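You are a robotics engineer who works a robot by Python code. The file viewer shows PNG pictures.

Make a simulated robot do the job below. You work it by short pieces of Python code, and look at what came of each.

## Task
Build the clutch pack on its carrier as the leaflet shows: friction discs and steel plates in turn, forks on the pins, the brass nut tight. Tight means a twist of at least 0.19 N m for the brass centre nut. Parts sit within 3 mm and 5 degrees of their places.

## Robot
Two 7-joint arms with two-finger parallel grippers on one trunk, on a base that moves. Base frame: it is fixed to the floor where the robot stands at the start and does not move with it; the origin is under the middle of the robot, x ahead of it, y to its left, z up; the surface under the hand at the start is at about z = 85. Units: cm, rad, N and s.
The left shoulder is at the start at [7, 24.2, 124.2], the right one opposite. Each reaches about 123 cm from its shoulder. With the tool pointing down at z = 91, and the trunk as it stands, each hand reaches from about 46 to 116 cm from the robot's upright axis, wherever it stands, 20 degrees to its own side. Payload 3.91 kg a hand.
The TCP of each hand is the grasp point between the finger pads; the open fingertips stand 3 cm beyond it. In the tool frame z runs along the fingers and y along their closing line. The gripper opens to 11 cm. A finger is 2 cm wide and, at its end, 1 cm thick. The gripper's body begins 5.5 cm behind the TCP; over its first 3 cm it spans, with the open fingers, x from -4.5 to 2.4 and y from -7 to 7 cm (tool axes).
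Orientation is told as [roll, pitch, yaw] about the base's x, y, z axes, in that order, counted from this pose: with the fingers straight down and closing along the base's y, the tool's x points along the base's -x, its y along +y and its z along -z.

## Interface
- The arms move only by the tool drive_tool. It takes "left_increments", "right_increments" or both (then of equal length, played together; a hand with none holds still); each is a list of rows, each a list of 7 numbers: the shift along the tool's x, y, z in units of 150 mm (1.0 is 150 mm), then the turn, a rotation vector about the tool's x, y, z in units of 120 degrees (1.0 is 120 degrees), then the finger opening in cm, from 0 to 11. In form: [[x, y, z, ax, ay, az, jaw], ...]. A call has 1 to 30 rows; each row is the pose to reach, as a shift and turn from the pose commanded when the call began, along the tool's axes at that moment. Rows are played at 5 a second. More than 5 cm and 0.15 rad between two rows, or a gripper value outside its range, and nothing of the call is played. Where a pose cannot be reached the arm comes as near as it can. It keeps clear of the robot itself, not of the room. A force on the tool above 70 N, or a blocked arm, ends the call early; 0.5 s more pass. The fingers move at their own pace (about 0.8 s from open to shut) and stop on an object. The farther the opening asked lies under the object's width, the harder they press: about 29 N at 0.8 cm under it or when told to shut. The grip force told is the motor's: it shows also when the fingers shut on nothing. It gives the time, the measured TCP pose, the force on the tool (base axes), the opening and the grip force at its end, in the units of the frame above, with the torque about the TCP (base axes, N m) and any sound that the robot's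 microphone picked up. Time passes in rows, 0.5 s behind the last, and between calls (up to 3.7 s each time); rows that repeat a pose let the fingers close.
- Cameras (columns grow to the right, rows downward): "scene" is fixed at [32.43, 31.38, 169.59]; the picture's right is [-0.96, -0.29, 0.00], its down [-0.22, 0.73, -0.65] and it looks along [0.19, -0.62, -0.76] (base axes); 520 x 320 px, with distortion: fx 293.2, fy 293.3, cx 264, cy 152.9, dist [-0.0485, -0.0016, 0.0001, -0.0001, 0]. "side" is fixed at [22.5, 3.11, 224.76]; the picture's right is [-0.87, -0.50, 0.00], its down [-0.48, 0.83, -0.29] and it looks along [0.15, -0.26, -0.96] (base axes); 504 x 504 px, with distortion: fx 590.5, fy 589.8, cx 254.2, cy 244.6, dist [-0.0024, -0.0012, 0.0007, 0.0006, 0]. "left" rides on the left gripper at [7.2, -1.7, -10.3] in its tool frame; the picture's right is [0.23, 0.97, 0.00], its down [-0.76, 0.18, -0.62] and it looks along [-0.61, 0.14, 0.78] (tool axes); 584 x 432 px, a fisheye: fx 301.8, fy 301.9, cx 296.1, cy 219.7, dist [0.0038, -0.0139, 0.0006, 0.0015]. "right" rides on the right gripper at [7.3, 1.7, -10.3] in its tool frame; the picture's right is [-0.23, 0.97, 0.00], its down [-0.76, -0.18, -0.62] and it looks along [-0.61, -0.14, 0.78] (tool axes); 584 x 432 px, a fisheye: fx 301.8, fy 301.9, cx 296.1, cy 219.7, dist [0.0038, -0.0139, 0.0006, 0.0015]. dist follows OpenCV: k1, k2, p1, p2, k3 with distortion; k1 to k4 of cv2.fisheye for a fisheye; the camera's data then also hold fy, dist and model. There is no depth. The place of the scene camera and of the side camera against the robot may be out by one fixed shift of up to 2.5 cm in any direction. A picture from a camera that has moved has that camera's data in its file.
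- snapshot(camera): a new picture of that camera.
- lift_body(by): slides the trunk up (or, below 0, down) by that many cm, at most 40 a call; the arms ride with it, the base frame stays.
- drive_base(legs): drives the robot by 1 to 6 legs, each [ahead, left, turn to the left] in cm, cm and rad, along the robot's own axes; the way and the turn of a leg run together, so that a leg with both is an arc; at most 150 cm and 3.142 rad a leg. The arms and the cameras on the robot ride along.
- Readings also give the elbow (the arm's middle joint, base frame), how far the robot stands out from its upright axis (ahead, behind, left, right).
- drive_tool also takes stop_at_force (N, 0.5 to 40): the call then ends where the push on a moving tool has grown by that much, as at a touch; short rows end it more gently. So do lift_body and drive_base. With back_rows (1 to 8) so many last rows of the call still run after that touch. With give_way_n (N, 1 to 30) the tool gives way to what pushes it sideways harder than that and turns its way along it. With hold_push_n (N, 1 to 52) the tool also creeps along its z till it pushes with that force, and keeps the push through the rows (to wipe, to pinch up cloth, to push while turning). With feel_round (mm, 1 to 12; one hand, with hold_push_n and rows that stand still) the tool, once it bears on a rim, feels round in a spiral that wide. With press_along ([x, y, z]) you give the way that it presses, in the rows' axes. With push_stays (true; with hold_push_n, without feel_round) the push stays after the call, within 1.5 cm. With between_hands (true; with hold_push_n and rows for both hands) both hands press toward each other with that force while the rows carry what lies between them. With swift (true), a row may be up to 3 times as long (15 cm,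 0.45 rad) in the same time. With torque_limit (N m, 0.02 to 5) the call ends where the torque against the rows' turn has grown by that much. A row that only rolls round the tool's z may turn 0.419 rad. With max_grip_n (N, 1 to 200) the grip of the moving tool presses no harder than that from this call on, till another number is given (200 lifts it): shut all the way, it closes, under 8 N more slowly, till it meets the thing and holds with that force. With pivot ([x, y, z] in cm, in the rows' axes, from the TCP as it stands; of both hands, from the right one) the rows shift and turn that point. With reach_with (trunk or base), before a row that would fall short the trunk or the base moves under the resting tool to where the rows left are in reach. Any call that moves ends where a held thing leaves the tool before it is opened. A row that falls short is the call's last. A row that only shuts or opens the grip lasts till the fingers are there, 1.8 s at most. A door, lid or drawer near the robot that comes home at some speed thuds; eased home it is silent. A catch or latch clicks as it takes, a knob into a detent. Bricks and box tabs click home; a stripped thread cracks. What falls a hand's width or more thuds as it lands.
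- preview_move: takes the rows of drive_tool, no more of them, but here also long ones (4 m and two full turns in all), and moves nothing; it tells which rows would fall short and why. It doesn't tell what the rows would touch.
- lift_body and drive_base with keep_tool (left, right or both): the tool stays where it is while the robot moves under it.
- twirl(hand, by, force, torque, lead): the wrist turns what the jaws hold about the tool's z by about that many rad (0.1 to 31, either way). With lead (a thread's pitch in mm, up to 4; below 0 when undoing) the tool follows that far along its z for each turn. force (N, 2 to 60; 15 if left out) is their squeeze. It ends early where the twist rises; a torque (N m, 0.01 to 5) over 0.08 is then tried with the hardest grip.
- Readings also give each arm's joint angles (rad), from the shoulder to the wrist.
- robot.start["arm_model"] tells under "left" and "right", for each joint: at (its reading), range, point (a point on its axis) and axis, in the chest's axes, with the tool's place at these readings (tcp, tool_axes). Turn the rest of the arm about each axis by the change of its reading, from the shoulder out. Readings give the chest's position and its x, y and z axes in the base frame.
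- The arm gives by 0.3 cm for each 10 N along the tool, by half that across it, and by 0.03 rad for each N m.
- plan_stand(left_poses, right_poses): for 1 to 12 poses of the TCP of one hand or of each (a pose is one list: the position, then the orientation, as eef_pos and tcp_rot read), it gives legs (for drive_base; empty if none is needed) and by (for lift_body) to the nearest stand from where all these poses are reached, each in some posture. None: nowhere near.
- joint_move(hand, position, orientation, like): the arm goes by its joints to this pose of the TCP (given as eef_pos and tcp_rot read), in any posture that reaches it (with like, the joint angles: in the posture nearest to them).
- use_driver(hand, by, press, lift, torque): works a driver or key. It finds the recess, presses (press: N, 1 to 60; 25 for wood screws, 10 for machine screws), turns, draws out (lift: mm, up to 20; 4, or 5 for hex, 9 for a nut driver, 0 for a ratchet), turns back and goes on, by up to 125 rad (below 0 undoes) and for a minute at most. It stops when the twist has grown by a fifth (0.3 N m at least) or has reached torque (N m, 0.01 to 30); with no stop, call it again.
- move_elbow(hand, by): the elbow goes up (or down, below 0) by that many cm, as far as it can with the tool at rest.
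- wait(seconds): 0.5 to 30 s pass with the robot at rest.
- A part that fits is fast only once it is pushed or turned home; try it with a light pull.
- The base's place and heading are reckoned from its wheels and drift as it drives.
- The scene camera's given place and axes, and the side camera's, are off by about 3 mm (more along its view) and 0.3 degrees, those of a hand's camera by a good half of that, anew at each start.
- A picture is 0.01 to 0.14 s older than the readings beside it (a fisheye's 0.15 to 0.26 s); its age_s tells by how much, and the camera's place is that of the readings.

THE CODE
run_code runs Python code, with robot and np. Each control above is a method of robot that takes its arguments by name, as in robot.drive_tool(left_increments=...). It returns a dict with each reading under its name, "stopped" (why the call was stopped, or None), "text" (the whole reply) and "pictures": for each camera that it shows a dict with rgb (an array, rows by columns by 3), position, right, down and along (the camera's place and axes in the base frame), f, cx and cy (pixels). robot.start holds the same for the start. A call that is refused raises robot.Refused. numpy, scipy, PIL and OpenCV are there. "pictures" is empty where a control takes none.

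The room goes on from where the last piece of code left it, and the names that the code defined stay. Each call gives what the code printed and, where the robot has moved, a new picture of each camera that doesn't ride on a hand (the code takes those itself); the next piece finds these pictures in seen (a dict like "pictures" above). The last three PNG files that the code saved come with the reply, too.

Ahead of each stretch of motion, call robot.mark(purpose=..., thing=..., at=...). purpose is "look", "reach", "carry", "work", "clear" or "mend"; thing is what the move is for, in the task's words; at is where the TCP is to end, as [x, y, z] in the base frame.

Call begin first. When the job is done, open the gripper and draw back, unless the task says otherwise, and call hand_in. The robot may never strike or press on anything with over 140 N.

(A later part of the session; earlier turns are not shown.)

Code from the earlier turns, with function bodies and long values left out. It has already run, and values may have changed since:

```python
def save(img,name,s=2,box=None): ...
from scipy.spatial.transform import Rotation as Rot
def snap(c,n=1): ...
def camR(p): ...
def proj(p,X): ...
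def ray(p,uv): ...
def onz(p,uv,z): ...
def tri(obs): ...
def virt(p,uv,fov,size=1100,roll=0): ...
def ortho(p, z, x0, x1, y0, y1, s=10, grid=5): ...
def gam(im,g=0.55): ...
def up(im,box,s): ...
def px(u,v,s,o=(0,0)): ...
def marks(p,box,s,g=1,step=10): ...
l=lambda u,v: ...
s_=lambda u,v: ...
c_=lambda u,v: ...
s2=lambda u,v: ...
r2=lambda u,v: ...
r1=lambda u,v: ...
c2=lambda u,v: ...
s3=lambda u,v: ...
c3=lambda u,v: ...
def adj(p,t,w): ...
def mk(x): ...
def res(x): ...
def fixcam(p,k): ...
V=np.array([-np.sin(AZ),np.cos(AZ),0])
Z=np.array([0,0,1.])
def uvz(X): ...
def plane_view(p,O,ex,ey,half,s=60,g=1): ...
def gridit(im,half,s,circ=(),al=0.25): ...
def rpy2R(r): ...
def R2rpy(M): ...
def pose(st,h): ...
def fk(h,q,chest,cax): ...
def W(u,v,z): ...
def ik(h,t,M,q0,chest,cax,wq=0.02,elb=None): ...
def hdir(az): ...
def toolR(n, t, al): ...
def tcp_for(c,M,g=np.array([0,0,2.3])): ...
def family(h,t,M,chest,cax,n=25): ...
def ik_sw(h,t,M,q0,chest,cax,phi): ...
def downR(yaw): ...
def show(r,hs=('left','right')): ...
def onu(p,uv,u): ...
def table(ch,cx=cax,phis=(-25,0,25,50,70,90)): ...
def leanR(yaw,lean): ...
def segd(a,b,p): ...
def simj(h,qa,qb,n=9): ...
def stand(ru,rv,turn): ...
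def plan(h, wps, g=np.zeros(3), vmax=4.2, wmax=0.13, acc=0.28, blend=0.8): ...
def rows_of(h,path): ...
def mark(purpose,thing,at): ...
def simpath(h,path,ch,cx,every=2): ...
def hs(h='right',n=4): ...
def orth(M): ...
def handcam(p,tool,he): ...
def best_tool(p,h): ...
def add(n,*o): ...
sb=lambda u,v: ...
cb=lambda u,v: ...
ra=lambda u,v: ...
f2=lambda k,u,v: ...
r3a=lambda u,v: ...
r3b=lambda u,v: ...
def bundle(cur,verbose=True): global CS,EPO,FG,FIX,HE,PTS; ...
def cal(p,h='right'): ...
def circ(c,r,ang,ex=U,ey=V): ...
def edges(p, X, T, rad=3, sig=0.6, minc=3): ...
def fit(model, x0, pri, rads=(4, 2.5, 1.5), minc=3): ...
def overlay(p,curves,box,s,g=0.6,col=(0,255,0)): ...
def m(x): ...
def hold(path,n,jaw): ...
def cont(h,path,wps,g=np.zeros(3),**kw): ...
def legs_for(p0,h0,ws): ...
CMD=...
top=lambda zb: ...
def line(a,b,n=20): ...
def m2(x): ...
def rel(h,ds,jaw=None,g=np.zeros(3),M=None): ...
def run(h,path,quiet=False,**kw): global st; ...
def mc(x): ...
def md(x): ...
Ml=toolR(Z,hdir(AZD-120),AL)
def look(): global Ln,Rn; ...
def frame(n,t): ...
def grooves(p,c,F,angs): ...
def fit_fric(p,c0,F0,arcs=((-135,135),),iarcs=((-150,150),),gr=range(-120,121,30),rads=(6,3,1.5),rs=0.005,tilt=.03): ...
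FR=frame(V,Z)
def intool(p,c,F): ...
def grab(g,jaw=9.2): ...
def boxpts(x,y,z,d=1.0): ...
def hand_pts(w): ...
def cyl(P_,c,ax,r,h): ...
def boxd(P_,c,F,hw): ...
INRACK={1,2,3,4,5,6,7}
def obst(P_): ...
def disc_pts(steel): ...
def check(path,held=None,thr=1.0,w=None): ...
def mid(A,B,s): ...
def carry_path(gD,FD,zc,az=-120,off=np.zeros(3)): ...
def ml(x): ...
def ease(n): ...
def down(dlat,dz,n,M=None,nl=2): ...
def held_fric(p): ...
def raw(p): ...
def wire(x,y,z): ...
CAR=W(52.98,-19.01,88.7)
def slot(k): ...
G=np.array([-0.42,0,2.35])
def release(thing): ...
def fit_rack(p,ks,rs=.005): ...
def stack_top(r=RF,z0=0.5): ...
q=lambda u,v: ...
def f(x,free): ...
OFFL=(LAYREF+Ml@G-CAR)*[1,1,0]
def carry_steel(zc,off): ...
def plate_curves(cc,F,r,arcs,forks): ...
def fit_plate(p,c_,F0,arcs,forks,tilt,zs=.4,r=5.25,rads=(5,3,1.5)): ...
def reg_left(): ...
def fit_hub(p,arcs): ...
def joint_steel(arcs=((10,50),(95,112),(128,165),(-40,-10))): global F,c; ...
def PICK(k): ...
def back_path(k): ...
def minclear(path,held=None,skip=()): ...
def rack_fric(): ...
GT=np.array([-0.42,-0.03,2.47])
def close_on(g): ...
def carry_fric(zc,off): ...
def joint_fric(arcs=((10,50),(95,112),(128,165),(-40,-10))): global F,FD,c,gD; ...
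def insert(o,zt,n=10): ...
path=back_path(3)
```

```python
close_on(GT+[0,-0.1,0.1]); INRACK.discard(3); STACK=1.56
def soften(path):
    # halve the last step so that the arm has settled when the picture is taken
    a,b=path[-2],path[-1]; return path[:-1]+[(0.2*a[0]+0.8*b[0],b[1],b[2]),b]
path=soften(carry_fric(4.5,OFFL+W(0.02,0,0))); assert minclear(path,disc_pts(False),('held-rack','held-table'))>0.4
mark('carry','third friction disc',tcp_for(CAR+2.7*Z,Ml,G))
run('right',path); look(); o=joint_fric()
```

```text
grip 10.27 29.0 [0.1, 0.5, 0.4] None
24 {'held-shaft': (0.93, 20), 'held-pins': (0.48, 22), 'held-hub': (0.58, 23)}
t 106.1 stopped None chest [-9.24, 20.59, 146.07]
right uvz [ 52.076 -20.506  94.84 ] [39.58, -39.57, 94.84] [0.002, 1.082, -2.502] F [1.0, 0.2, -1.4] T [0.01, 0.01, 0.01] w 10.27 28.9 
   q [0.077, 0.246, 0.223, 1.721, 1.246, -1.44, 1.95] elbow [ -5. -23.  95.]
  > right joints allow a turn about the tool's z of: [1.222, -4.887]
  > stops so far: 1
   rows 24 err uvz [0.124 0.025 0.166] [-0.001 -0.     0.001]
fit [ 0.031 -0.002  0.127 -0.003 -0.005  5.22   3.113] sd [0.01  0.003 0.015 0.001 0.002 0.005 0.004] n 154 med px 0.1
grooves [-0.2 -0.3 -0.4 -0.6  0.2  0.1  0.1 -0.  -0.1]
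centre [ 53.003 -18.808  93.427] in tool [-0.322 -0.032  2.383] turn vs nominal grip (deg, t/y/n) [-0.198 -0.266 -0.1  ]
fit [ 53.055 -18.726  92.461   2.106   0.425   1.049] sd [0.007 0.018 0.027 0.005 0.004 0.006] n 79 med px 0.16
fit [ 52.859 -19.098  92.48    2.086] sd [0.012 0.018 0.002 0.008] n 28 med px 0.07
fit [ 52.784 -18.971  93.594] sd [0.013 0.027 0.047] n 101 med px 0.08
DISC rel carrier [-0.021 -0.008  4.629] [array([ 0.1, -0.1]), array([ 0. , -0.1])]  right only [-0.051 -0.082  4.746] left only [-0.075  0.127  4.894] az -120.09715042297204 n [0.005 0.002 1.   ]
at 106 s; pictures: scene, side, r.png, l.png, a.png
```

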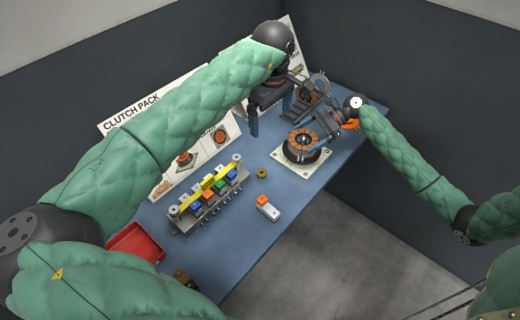

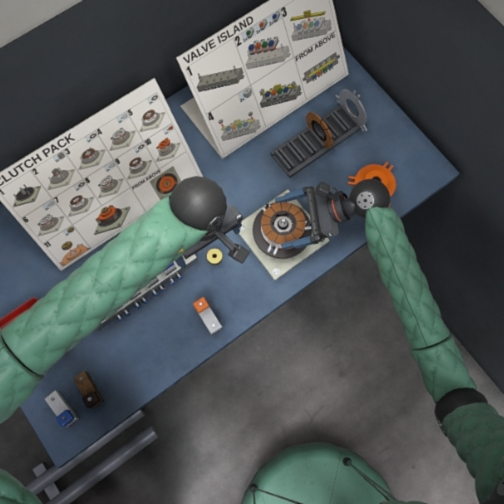

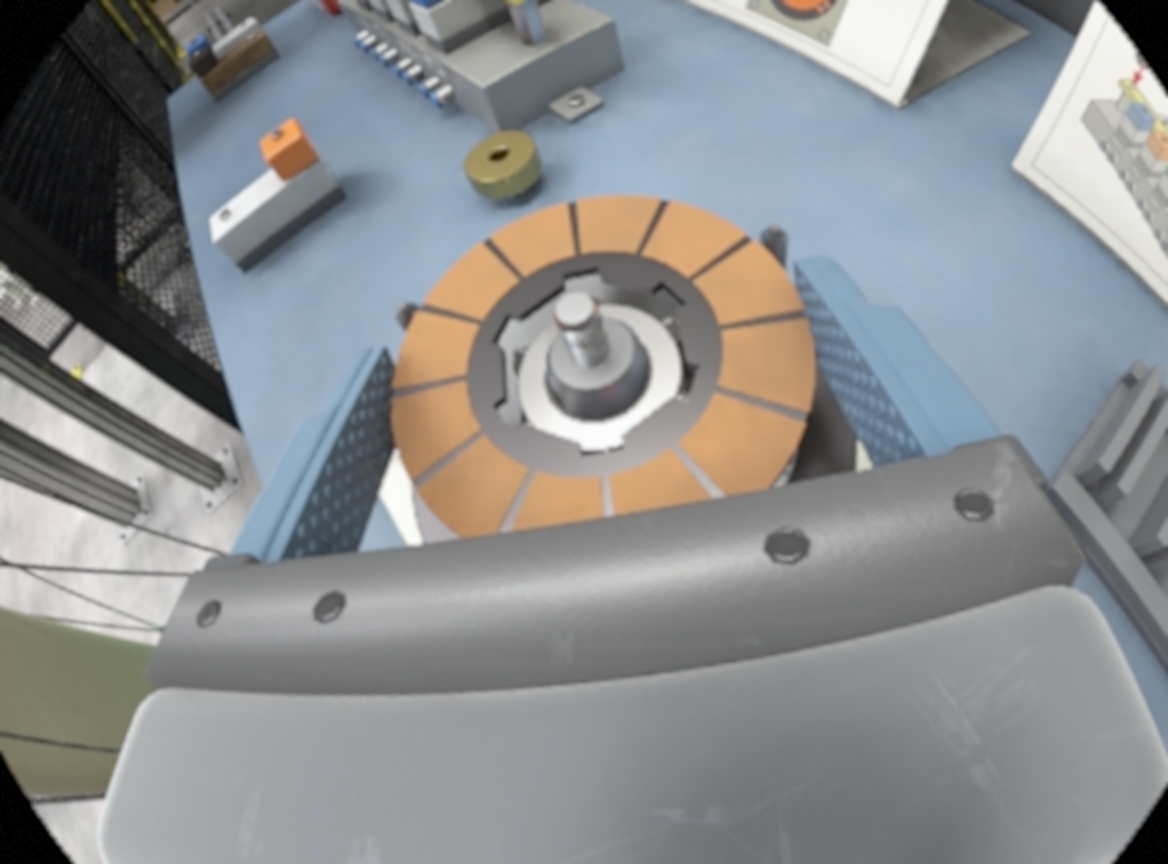

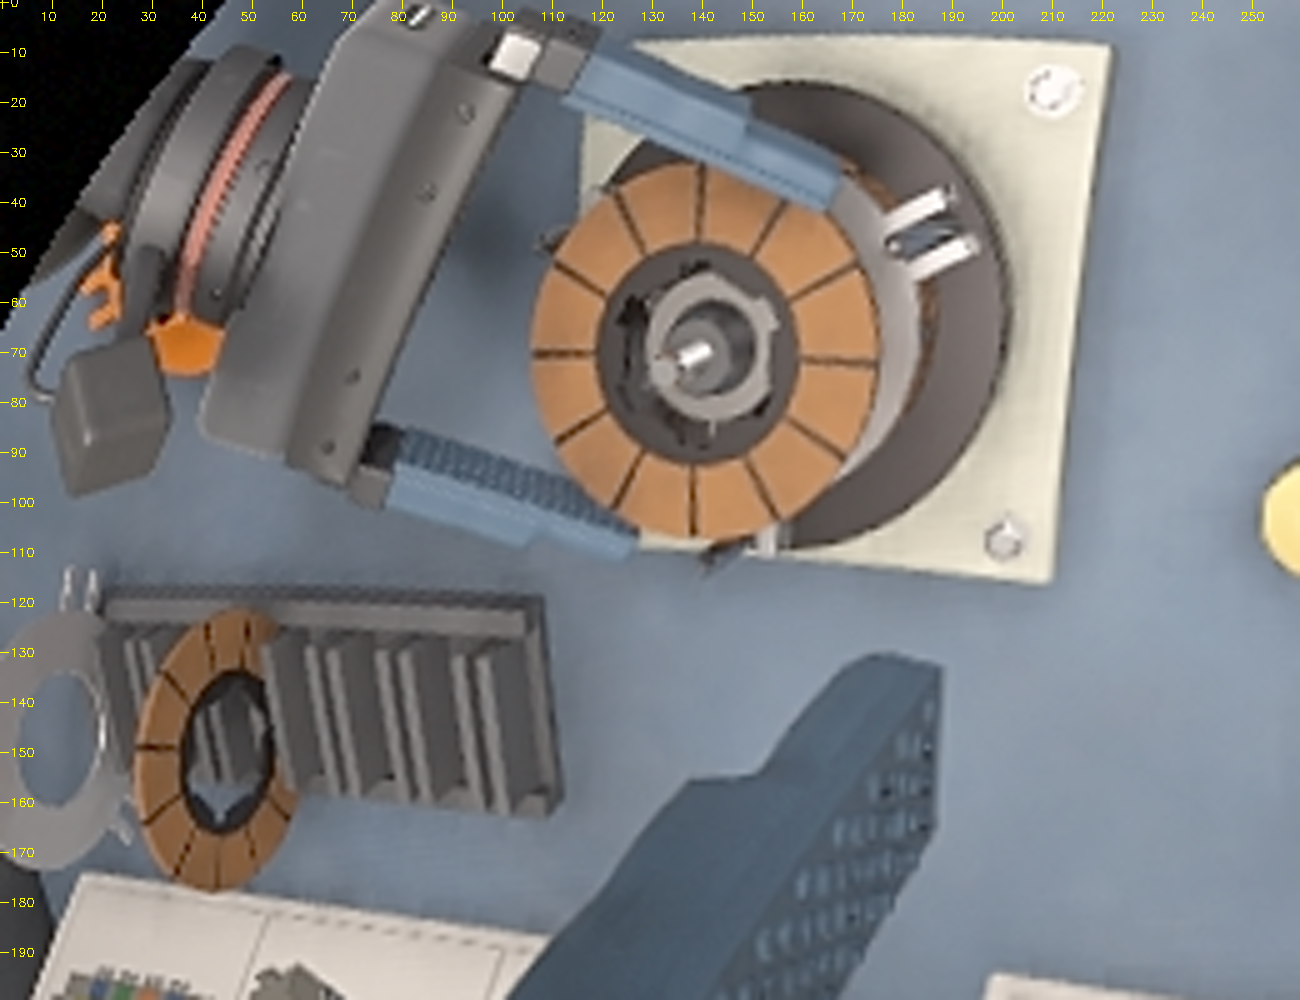

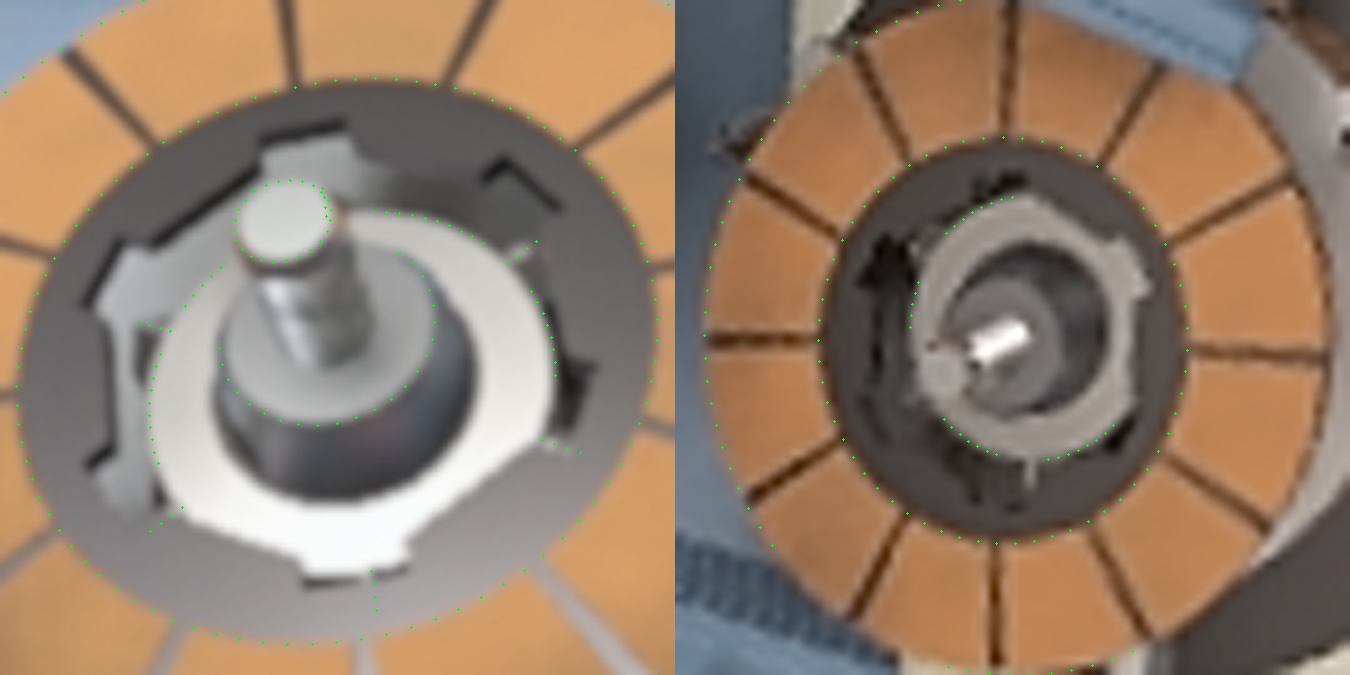

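```python
run('right',down(np.zeros(3),1.8,7),stop_at_force=6); look()
o=joint_fric(((10,50),(130,170),(190,230),(310,350))); print(uvz(CMD['right'][0]))
```

```text
t 107.7 stopped None chest [-9.25, 20.61, 146.08]
right uvz [ 52.161 -20.676  93.05 ] [39.59, -39.76, 93.05] [0.0, 1.082, -2.502] F [-1.5, 1.0, 0.2] T [0.06, 0.01, 0.01] w 10.27 29.0 
   q [0.073, 0.243, 0.22, 1.691, 1.248, -1.426, 1.918] elbow [ -5. -23.  94.]
  > right joints allow a turn about the tool's z of: [1.222, -4.887]
  > stops so far: 1
   rows 7 err uvz [ 0.209 -0.145  0.176] [-0.     0.     0.003]
fit [ 0.031 -0.002  0.121 -0.003 -0.004  5.22   3.116] sd [0.01  0.003 0.015 0.001 0.002 0.005 0.004] n 149 med px 0.09
grooves [-0.2 -0.3 -0.4 -0.6  0.2  0.2  0.1 -0.  -0.1]
centre [ 53.073 -18.896  91.609] in tool [-0.327 -0.032  2.386] turn vs nominal grip (deg, t/y/n) [-0.193 -0.255 -0.1  ]
fit [ 53.015 -18.95   92.39    2.098   0.405   1.017] sd [0.006 0.018 0.023 0.006 0.004 0.005] n 87 med px 0.21
fit [ 52.889 -19.091  92.48    2.088] sd [0.012 0.018 0.002 0.008] n 28 med px 0.06
fit [ 52.889 -18.978  91.938] sd [0.013 0.028 0.05 ] n 101 med px 0.07
DISC rel carrier [0.045 0.021 3.051] [array([-0.,  0.]), array([-0.,  0.])]  right only [0.058 0.054 2.999] left only [0.    0.114 3.238] az -120.05943362882812 n [0.005 0.002 1.   ]
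[ 51.951 -20.531  92.874]
at 108 s; pictures: scene, side, r.png, l.png, a.png
```

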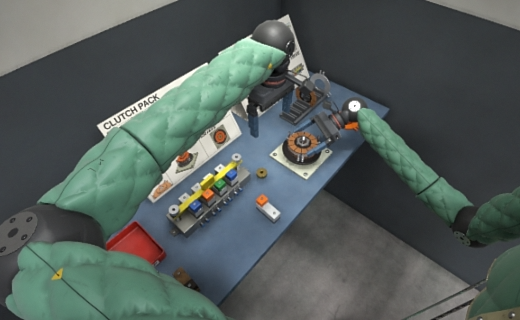

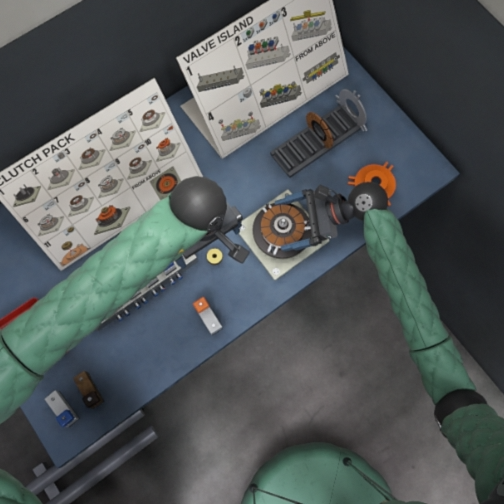

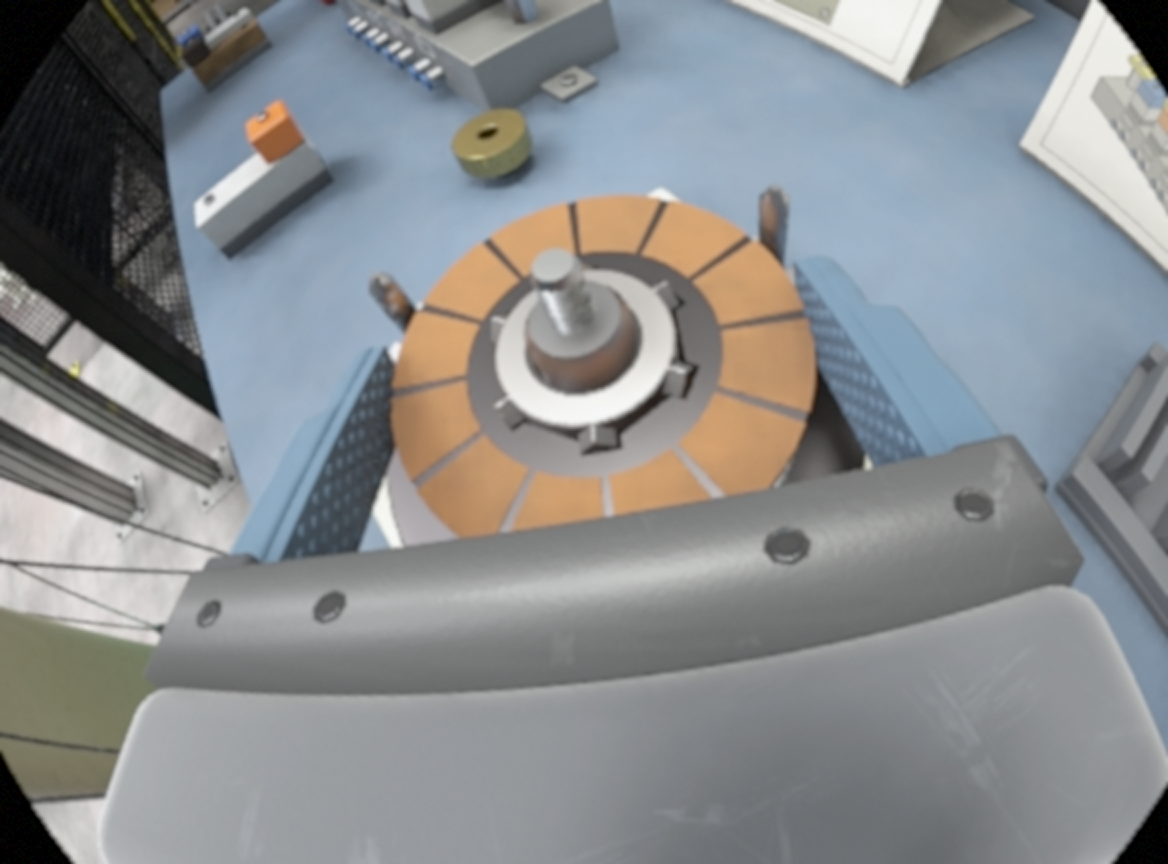

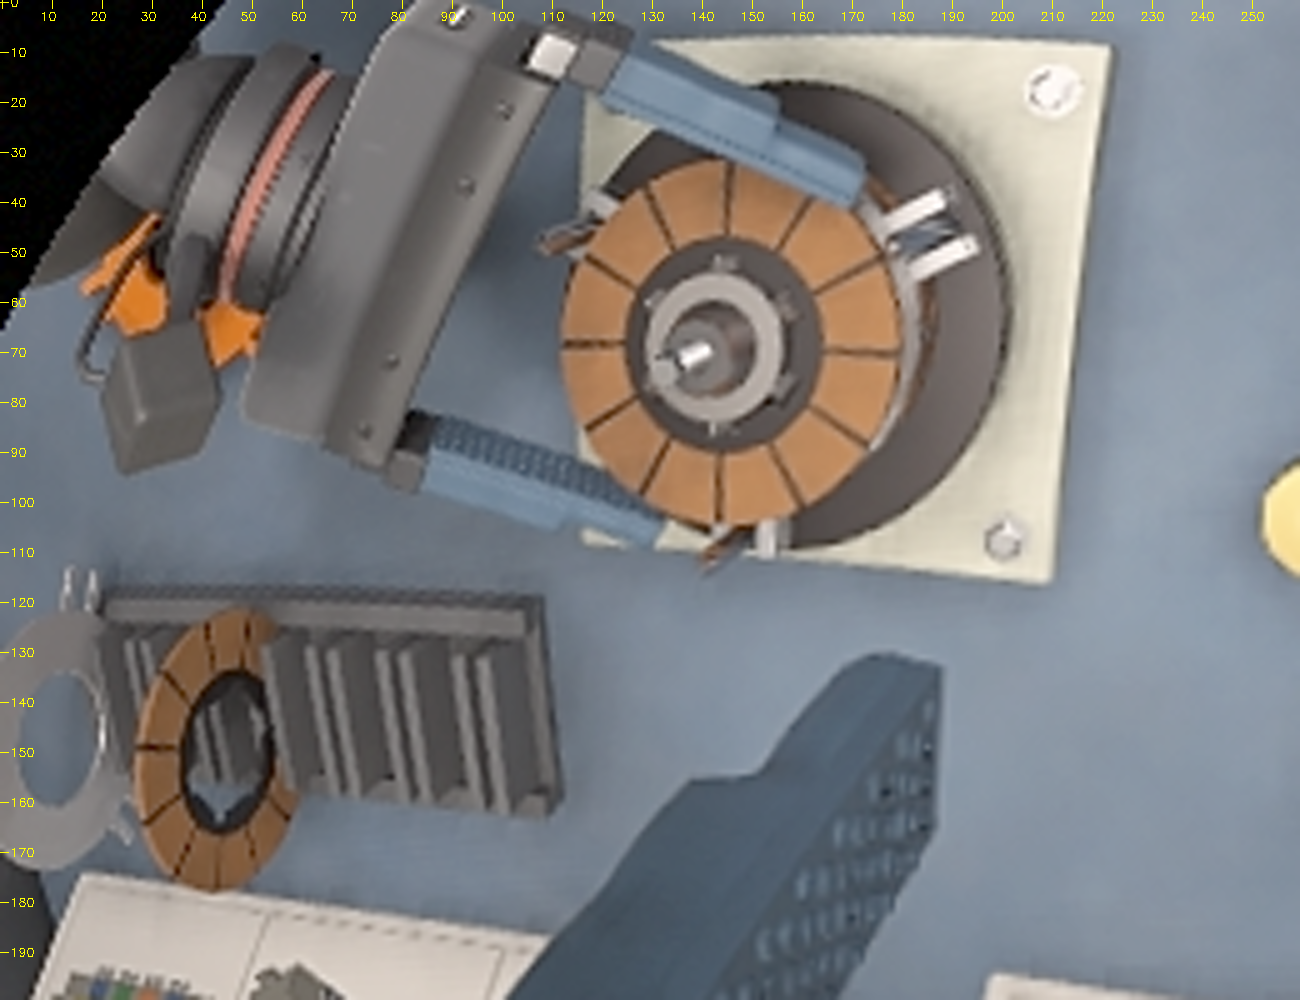

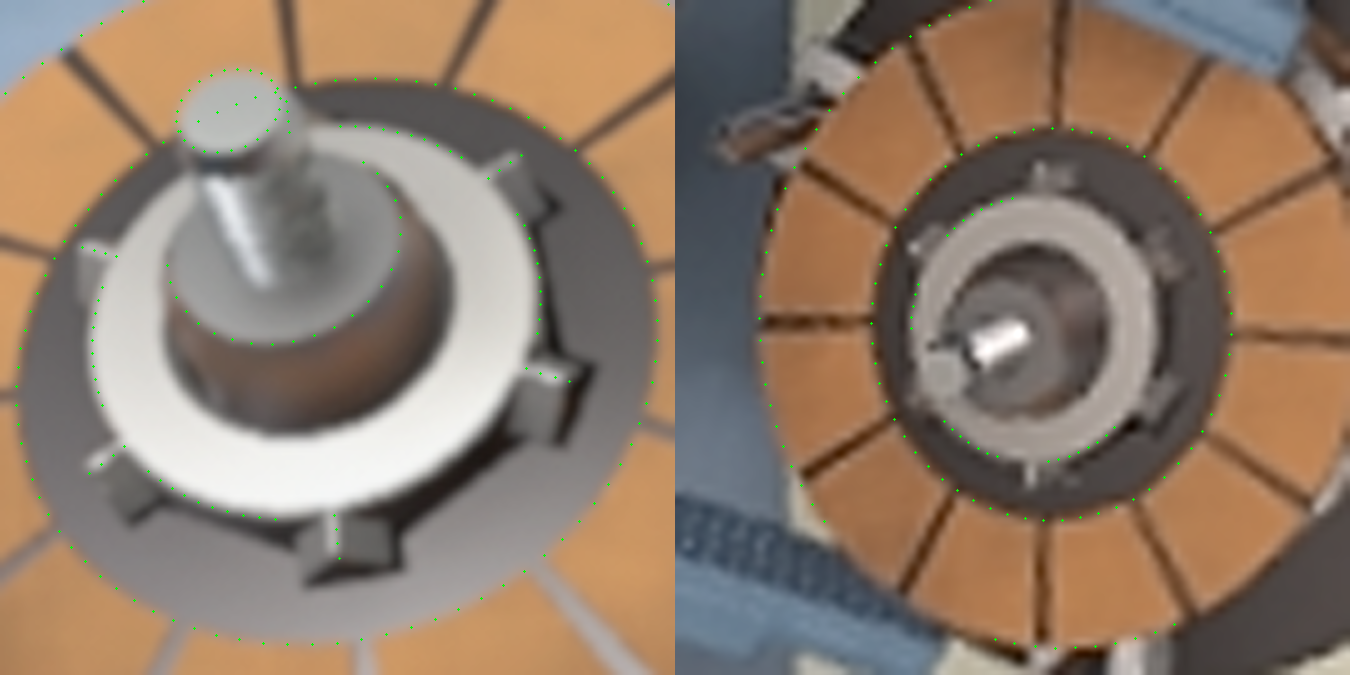

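```python
_obst=obst
def obst(P_):
    o=_obst(P_); o['wall']=P_@V+62; return o
STACK=2.0
path=back_path(7); assert minclear(path,skip=('fing-stack',))>0.3
release('third friction disc')
mark('reach','third steel plate',path[-1][0])
run('right',path); look(); stack_top(5.22,2.0); R20=Rn
t,M=Rn['tool']
save(overlay(Rn,plate_curves(t+M@GT+.15*V,FR,5.24,((0,360),),(0,120,240)),(150,60,450,280),4,0.7),'a.png',1)
```

```text
23 {'fing-pins': (1.43, 0), 'body-pins': (1.48, 0), 'fing-d7': (0.35, 22)}
opened to 10.99 None
t 113.1 stopped None chest [-9.14, 20.17, 145.97]
right uvz [ 67.897 -51.475  92.99 ] [41.74, -74.28, 92.99] [0.002, -0.485, -1.984] F [0.2, 0.2, -0.1] T [0.01, 0.02, -0.01] w 10.99 0.1 
   q [0.688, 0.677, -0.571, 1.107, 0.361, -1.569, 1.644] elbow [ 17. -43. 115.]
  > right joints allow a turn about the tool's z of: [2.094, -4.887]
  > stops so far: 1
   rows 23 err uvz [ 0.109 -0.02   0.112] [ 0.003 -0.003 -0.002]
fit [ 52.875 -19.083  88.7     7.17 ] sd [0.012 0.016 0.002 0.009] n 48 med px 0.09
fit [ 52.876 -19.09   90.856   5.215] sd [0.018 0.035 0.071 0.016] n 38 med px 0.08
top of stack above flange 2.1555120416059736 [ 0.001 -0.007]
at 113 s; pictures: scene, side, r.png, l.png, a.png
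```

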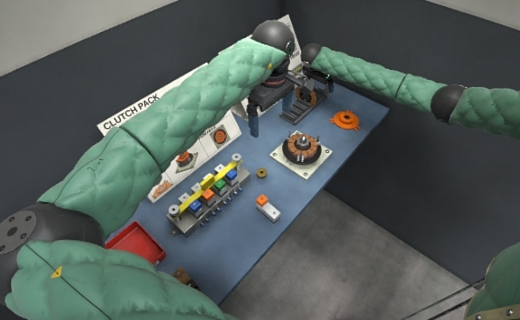

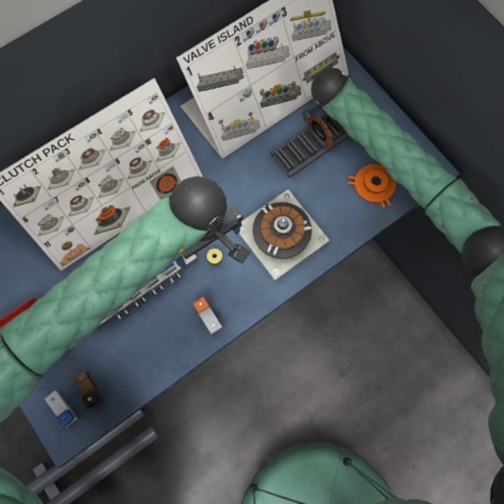

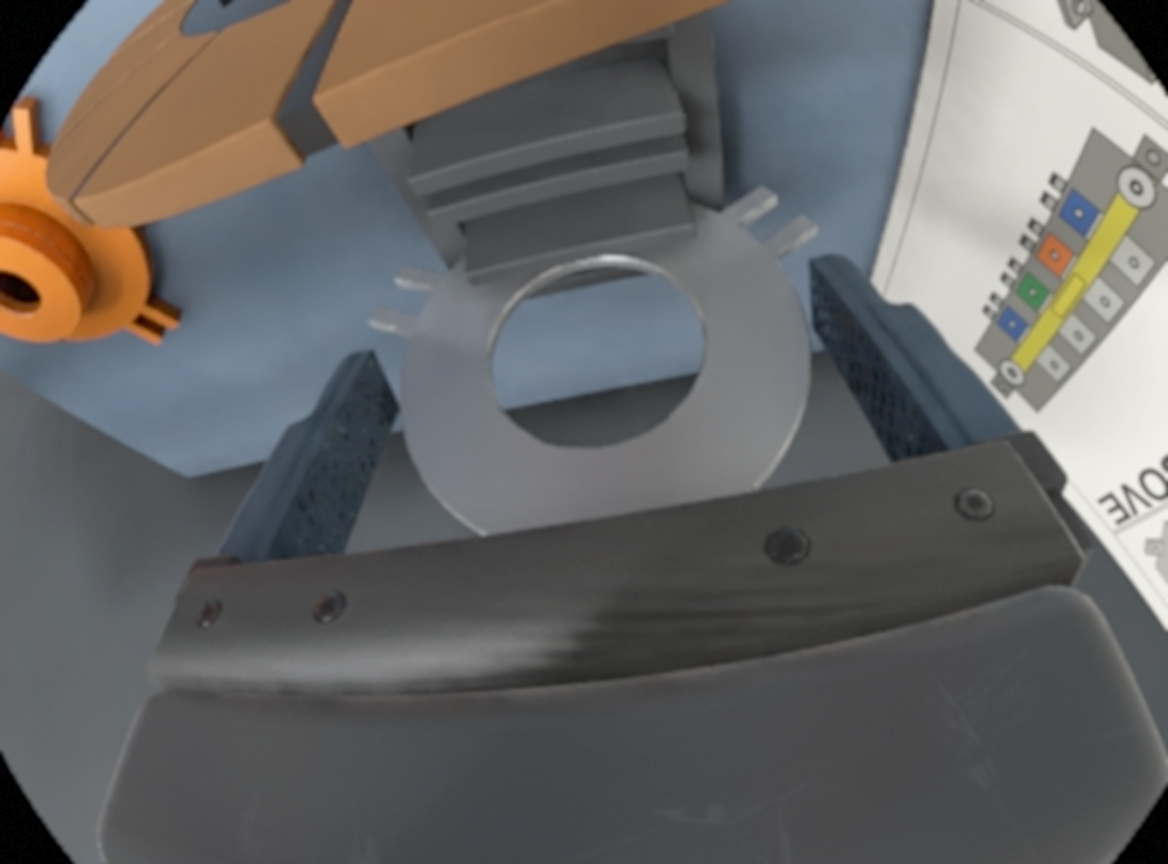

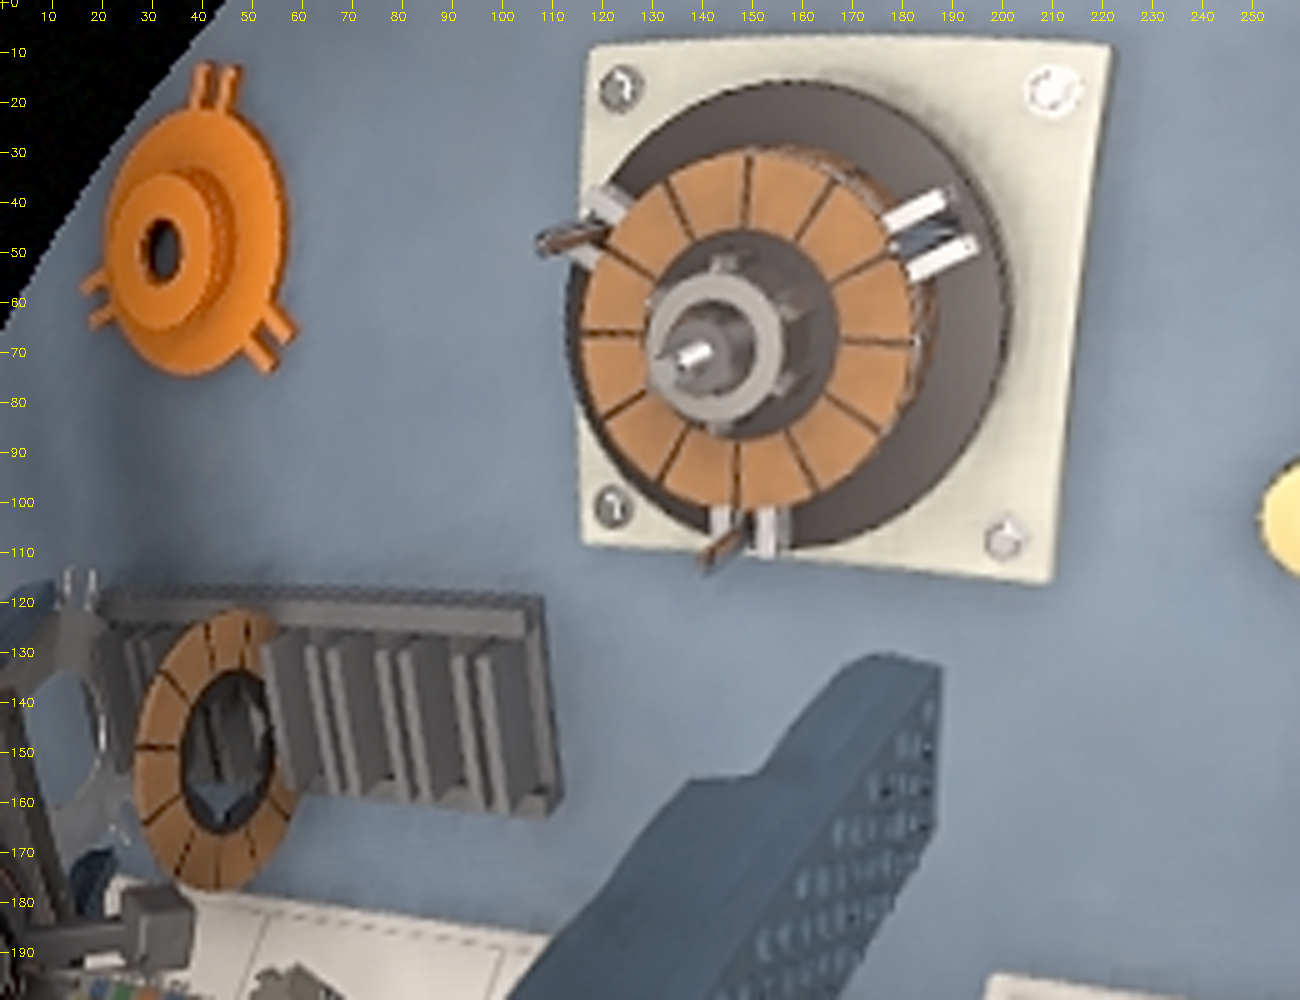

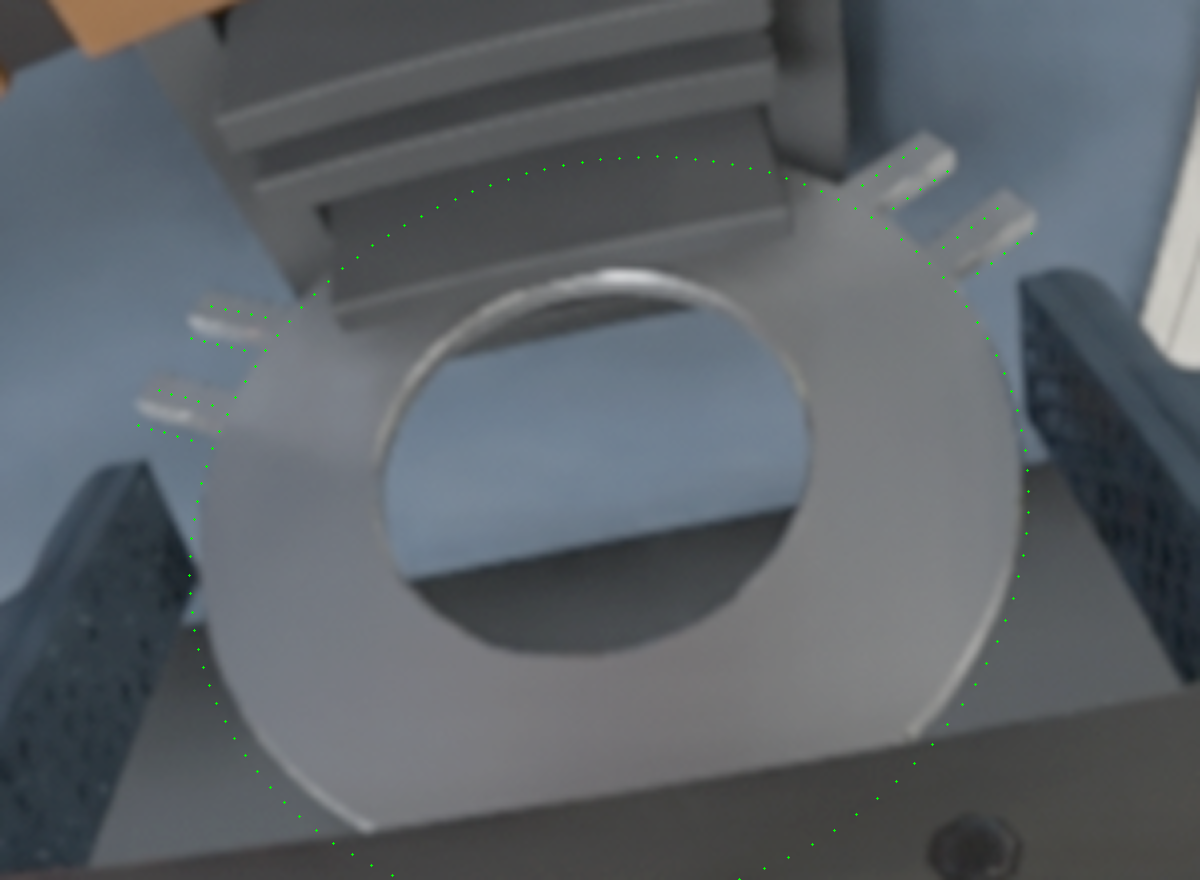

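```python
t,M=Rn['tool']
c,F,cur=fit_plate(Rn,t+M@(GT+[0,0,.3])+.15*V,FR,((-100,-48),(48,100)),(120,240),.01); g,_=intool(Rn,c-.15*V,F)
close_on(GT+[0,0,np.clip(g[2]-2.65,0,.25)]); INRACK.discard(7); STACK=2.1
path=soften(carry_steel(5.2,OFFL+W(0,0.03,0))); assert minclear(path,disc_pts(True),('held-rack','held-table'))>0.4
mark('carry','third steel plate',tcp_for(CAR+3.2*Z,Ml,G))
run('right',path); look(); o=joint_steel()
```

```text
fit [ 0.04  -0.03  -0.065 -0.007  0.01   0.008] sd [0.008 0.011 0.008 0.004 0.005 0.003] n 73 med px 0.28
centre [ 67.89  -53.245  90.622] in tool [-0.4    0.019  2.833] turn vs nominal grip (deg, t/y/n) [-0.247  0.367  0.54 ]
grip 10.26 29.2 [-1.3, 0.7, 0.9] None
26 {'held-shaft': (1.33, 25), 'held-pins': (0.69, 25), 'held-hub': (1.33, 25)}
t 119.1 stopped None chest [-9.41, 20.61, 146.11]
right uvz [ 51.996 -20.573  95.36 ] [39.48, -39.6, 95.36] [-0.006, 1.08, -2.508] F [0.4, -0.2, -2.7] T [-0.03, 0.01, 0.02] w 10.27 28.9 
   q [0.07, 0.297, 0.18, 1.731, 1.285, -1.4, 1.983] elbow [ -5. -26.  95.]
  > right joints allow a turn about the tool's z of: [1.222, -4.887]
  > stops so far: 1
   rows 26 err uvz [ 0.065 -0.072 -0.014] [0.001 0.003 0.002]
fit [ 0.085  0.07   0.011 -0.013  0.004  0.011] sd [0.008 0.006 0.02  0.003 0.004 0.002] n 82 med px 0.09
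centre [ 52.966 -18.849  93.94 ] in tool [-0.359 -0.006  2.441] turn vs nominal grip (deg, t/y/n) [-0.748  0.228  0.639]
fit [ 52.892 -18.907  92.456   2.125   0.416   1.015] sd [0.006 0.019 0.028 0.005 0.004 0.006] n 79 med px 0.13
fit [-0.166 -0.129  0.375  0.002 -0.001 -0.012] sd [0.007 0.028 0.049 0.002 0.002 0.001] n 123 med px 0.11
fit [ 52.836 -18.974] sd [0.009 0.011] n 60 med px 0.09
PLATE rel carrier [ 0.049 -0.035  5.417] [array([ 0.1, -0.1]), array([ 0., -0.])]  right only [0.074 0.058 5.264] left only [0.005 0.068 5.615] az -119.23 -119.93 n [ 0.013 -0.01   1.   ]
at 119 s; pictures: scene, side, r.png, l.png, a.png
```

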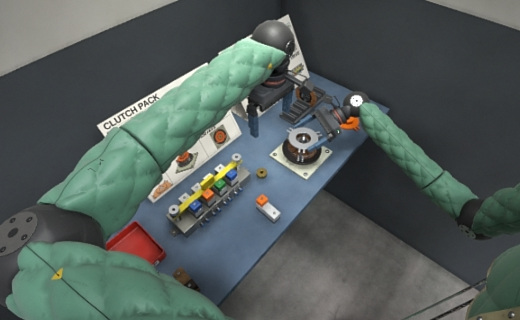

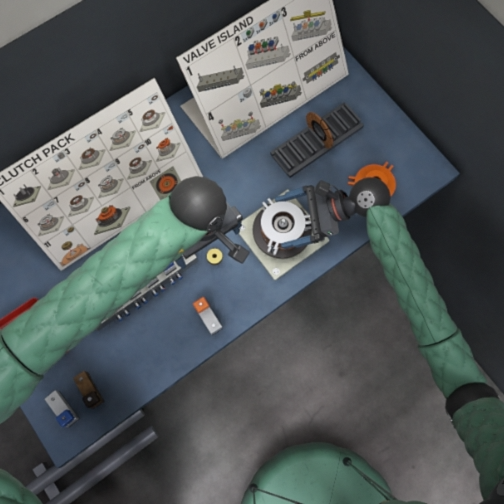

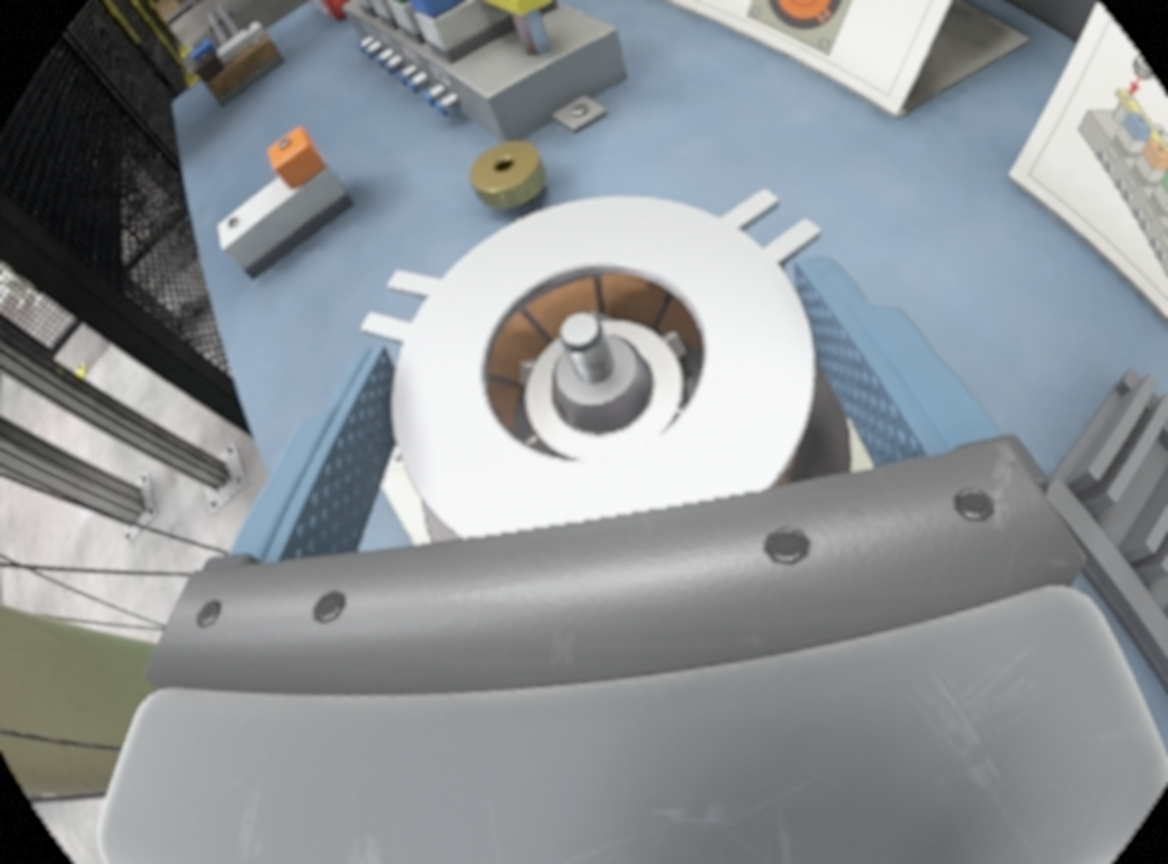

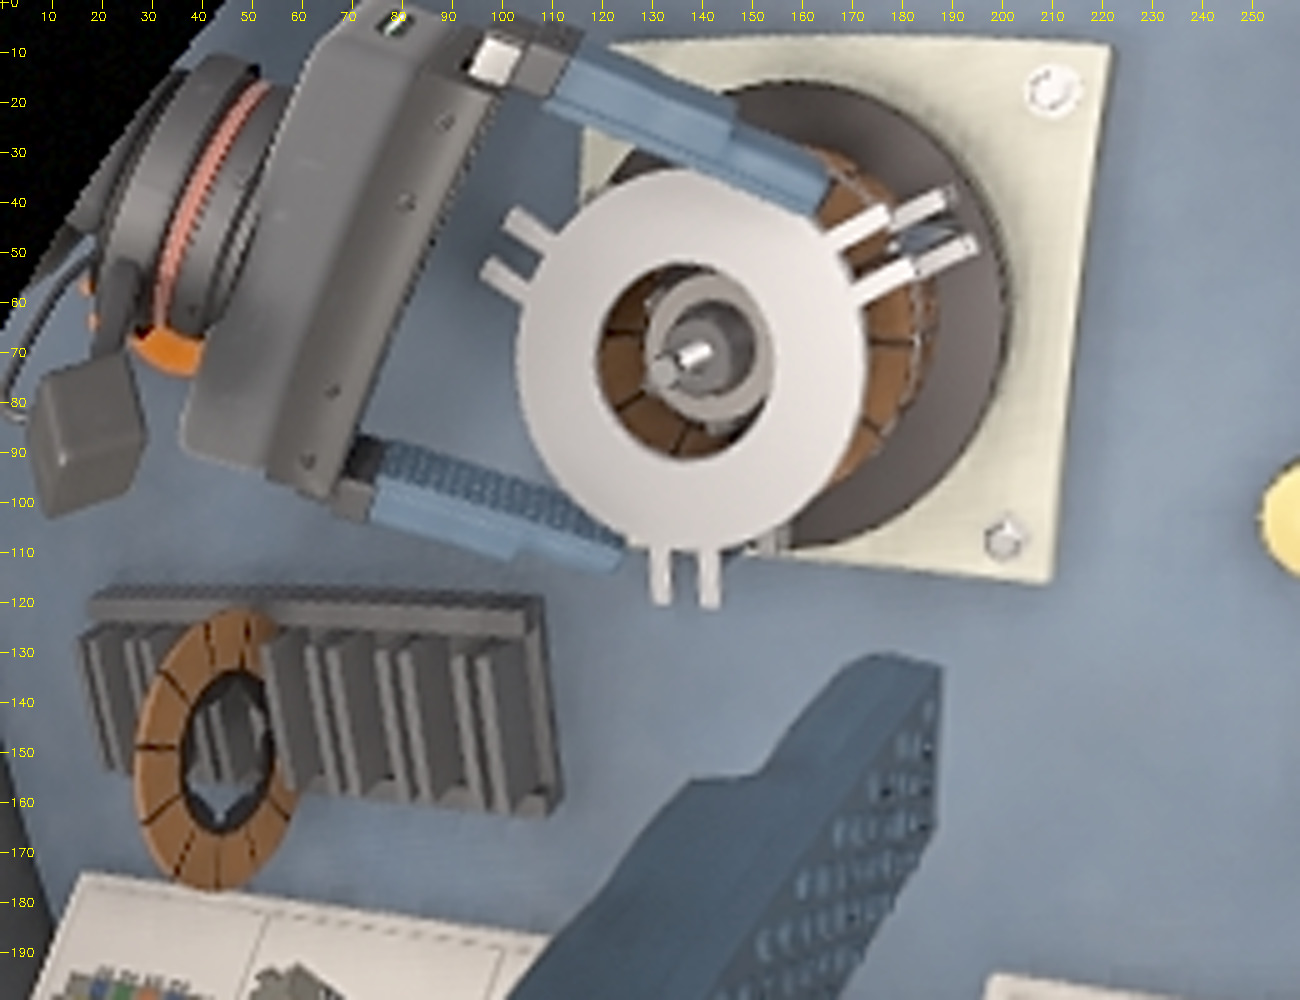

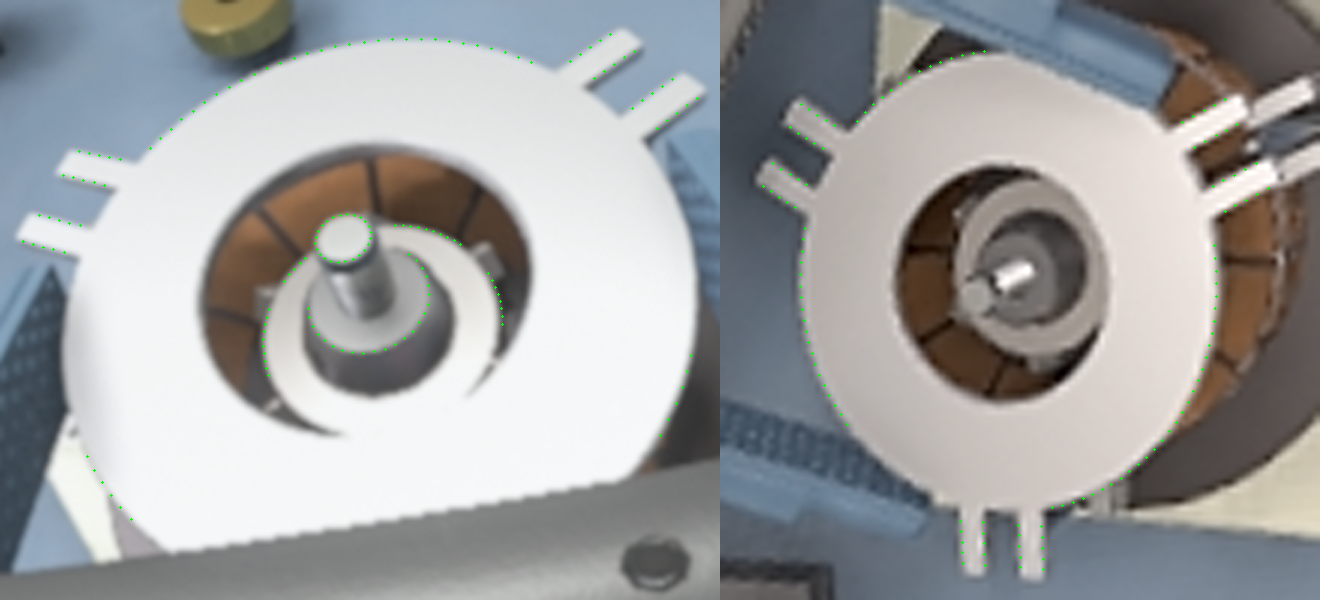

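```python
Mz=Rot.from_euler('z',-0.4,degrees=True).as_matrix()@Ml
run('right',down(W(-0.01,0.02,0),2.05,8,M=Mz),stop_at_force=6)
look(); o=joint_steel(((10,50),(130,170),(190,230),(310,350)))
```

```text
t 121.1 stopped None chest [-9.41, 20.61, 146.11]
right uvz [ 52.135 -20.567  93.52 ] [39.61, -39.65, 93.52] [-0.011, 1.079, -2.519] F [0.2, 0.5, -2.3] T [-0.01, 0.05, 0.03] w 10.27 28.9 
   q [0.063, 0.288, 0.178, 1.703, 1.279, -1.379, 1.953] elbow [ -6. -26.  95.]
  > right joints allow a turn about the tool's z of: [1.222, -4.887]
  > stops so far: 1
   rows 8 err uvz [ 0.225 -0.093  0.196] [0.002 0.006 0.002]
fit [ 0.091  0.068  0.038 -0.011 -0.004  0.01 ] sd [0.007 0.006 0.015 0.003 0.003 0.002] n 79 med px 0.09
centre [ 53.053 -18.849  92.034] in tool [-0.333 -0.001  2.432] turn vs nominal grip (deg, t/y/n) [-0.641 -0.204  0.6  ]
fit [ 52.978 -18.737  92.433   2.145   0.41    1.052] sd [0.005 0.017 0.023 0.005 0.004 0.006] n 86 med px 0.17
fit [-0.195 -0.162  0.015  0.002 -0.    -0.011] sd [0.007 0.028 0.05  0.002 0.002 0.001] n 122 med px 0.1
fit [ 52.845 -18.962] sd [0.008 0.011] n 60 med px 0.07
PLATE rel carrier [ 0.096 -0.033  3.252] [array([-0.1,  0.1]), array([-0.,  0.])]  right only [ 0.075 -0.112  3.381] left only [0.07  0.015 3.349] az -119.75 -120.39 n [ 0.017 -0.002  1.   ]
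at 121 s; pictures: scene, side, r.png, l.png, a.png
```

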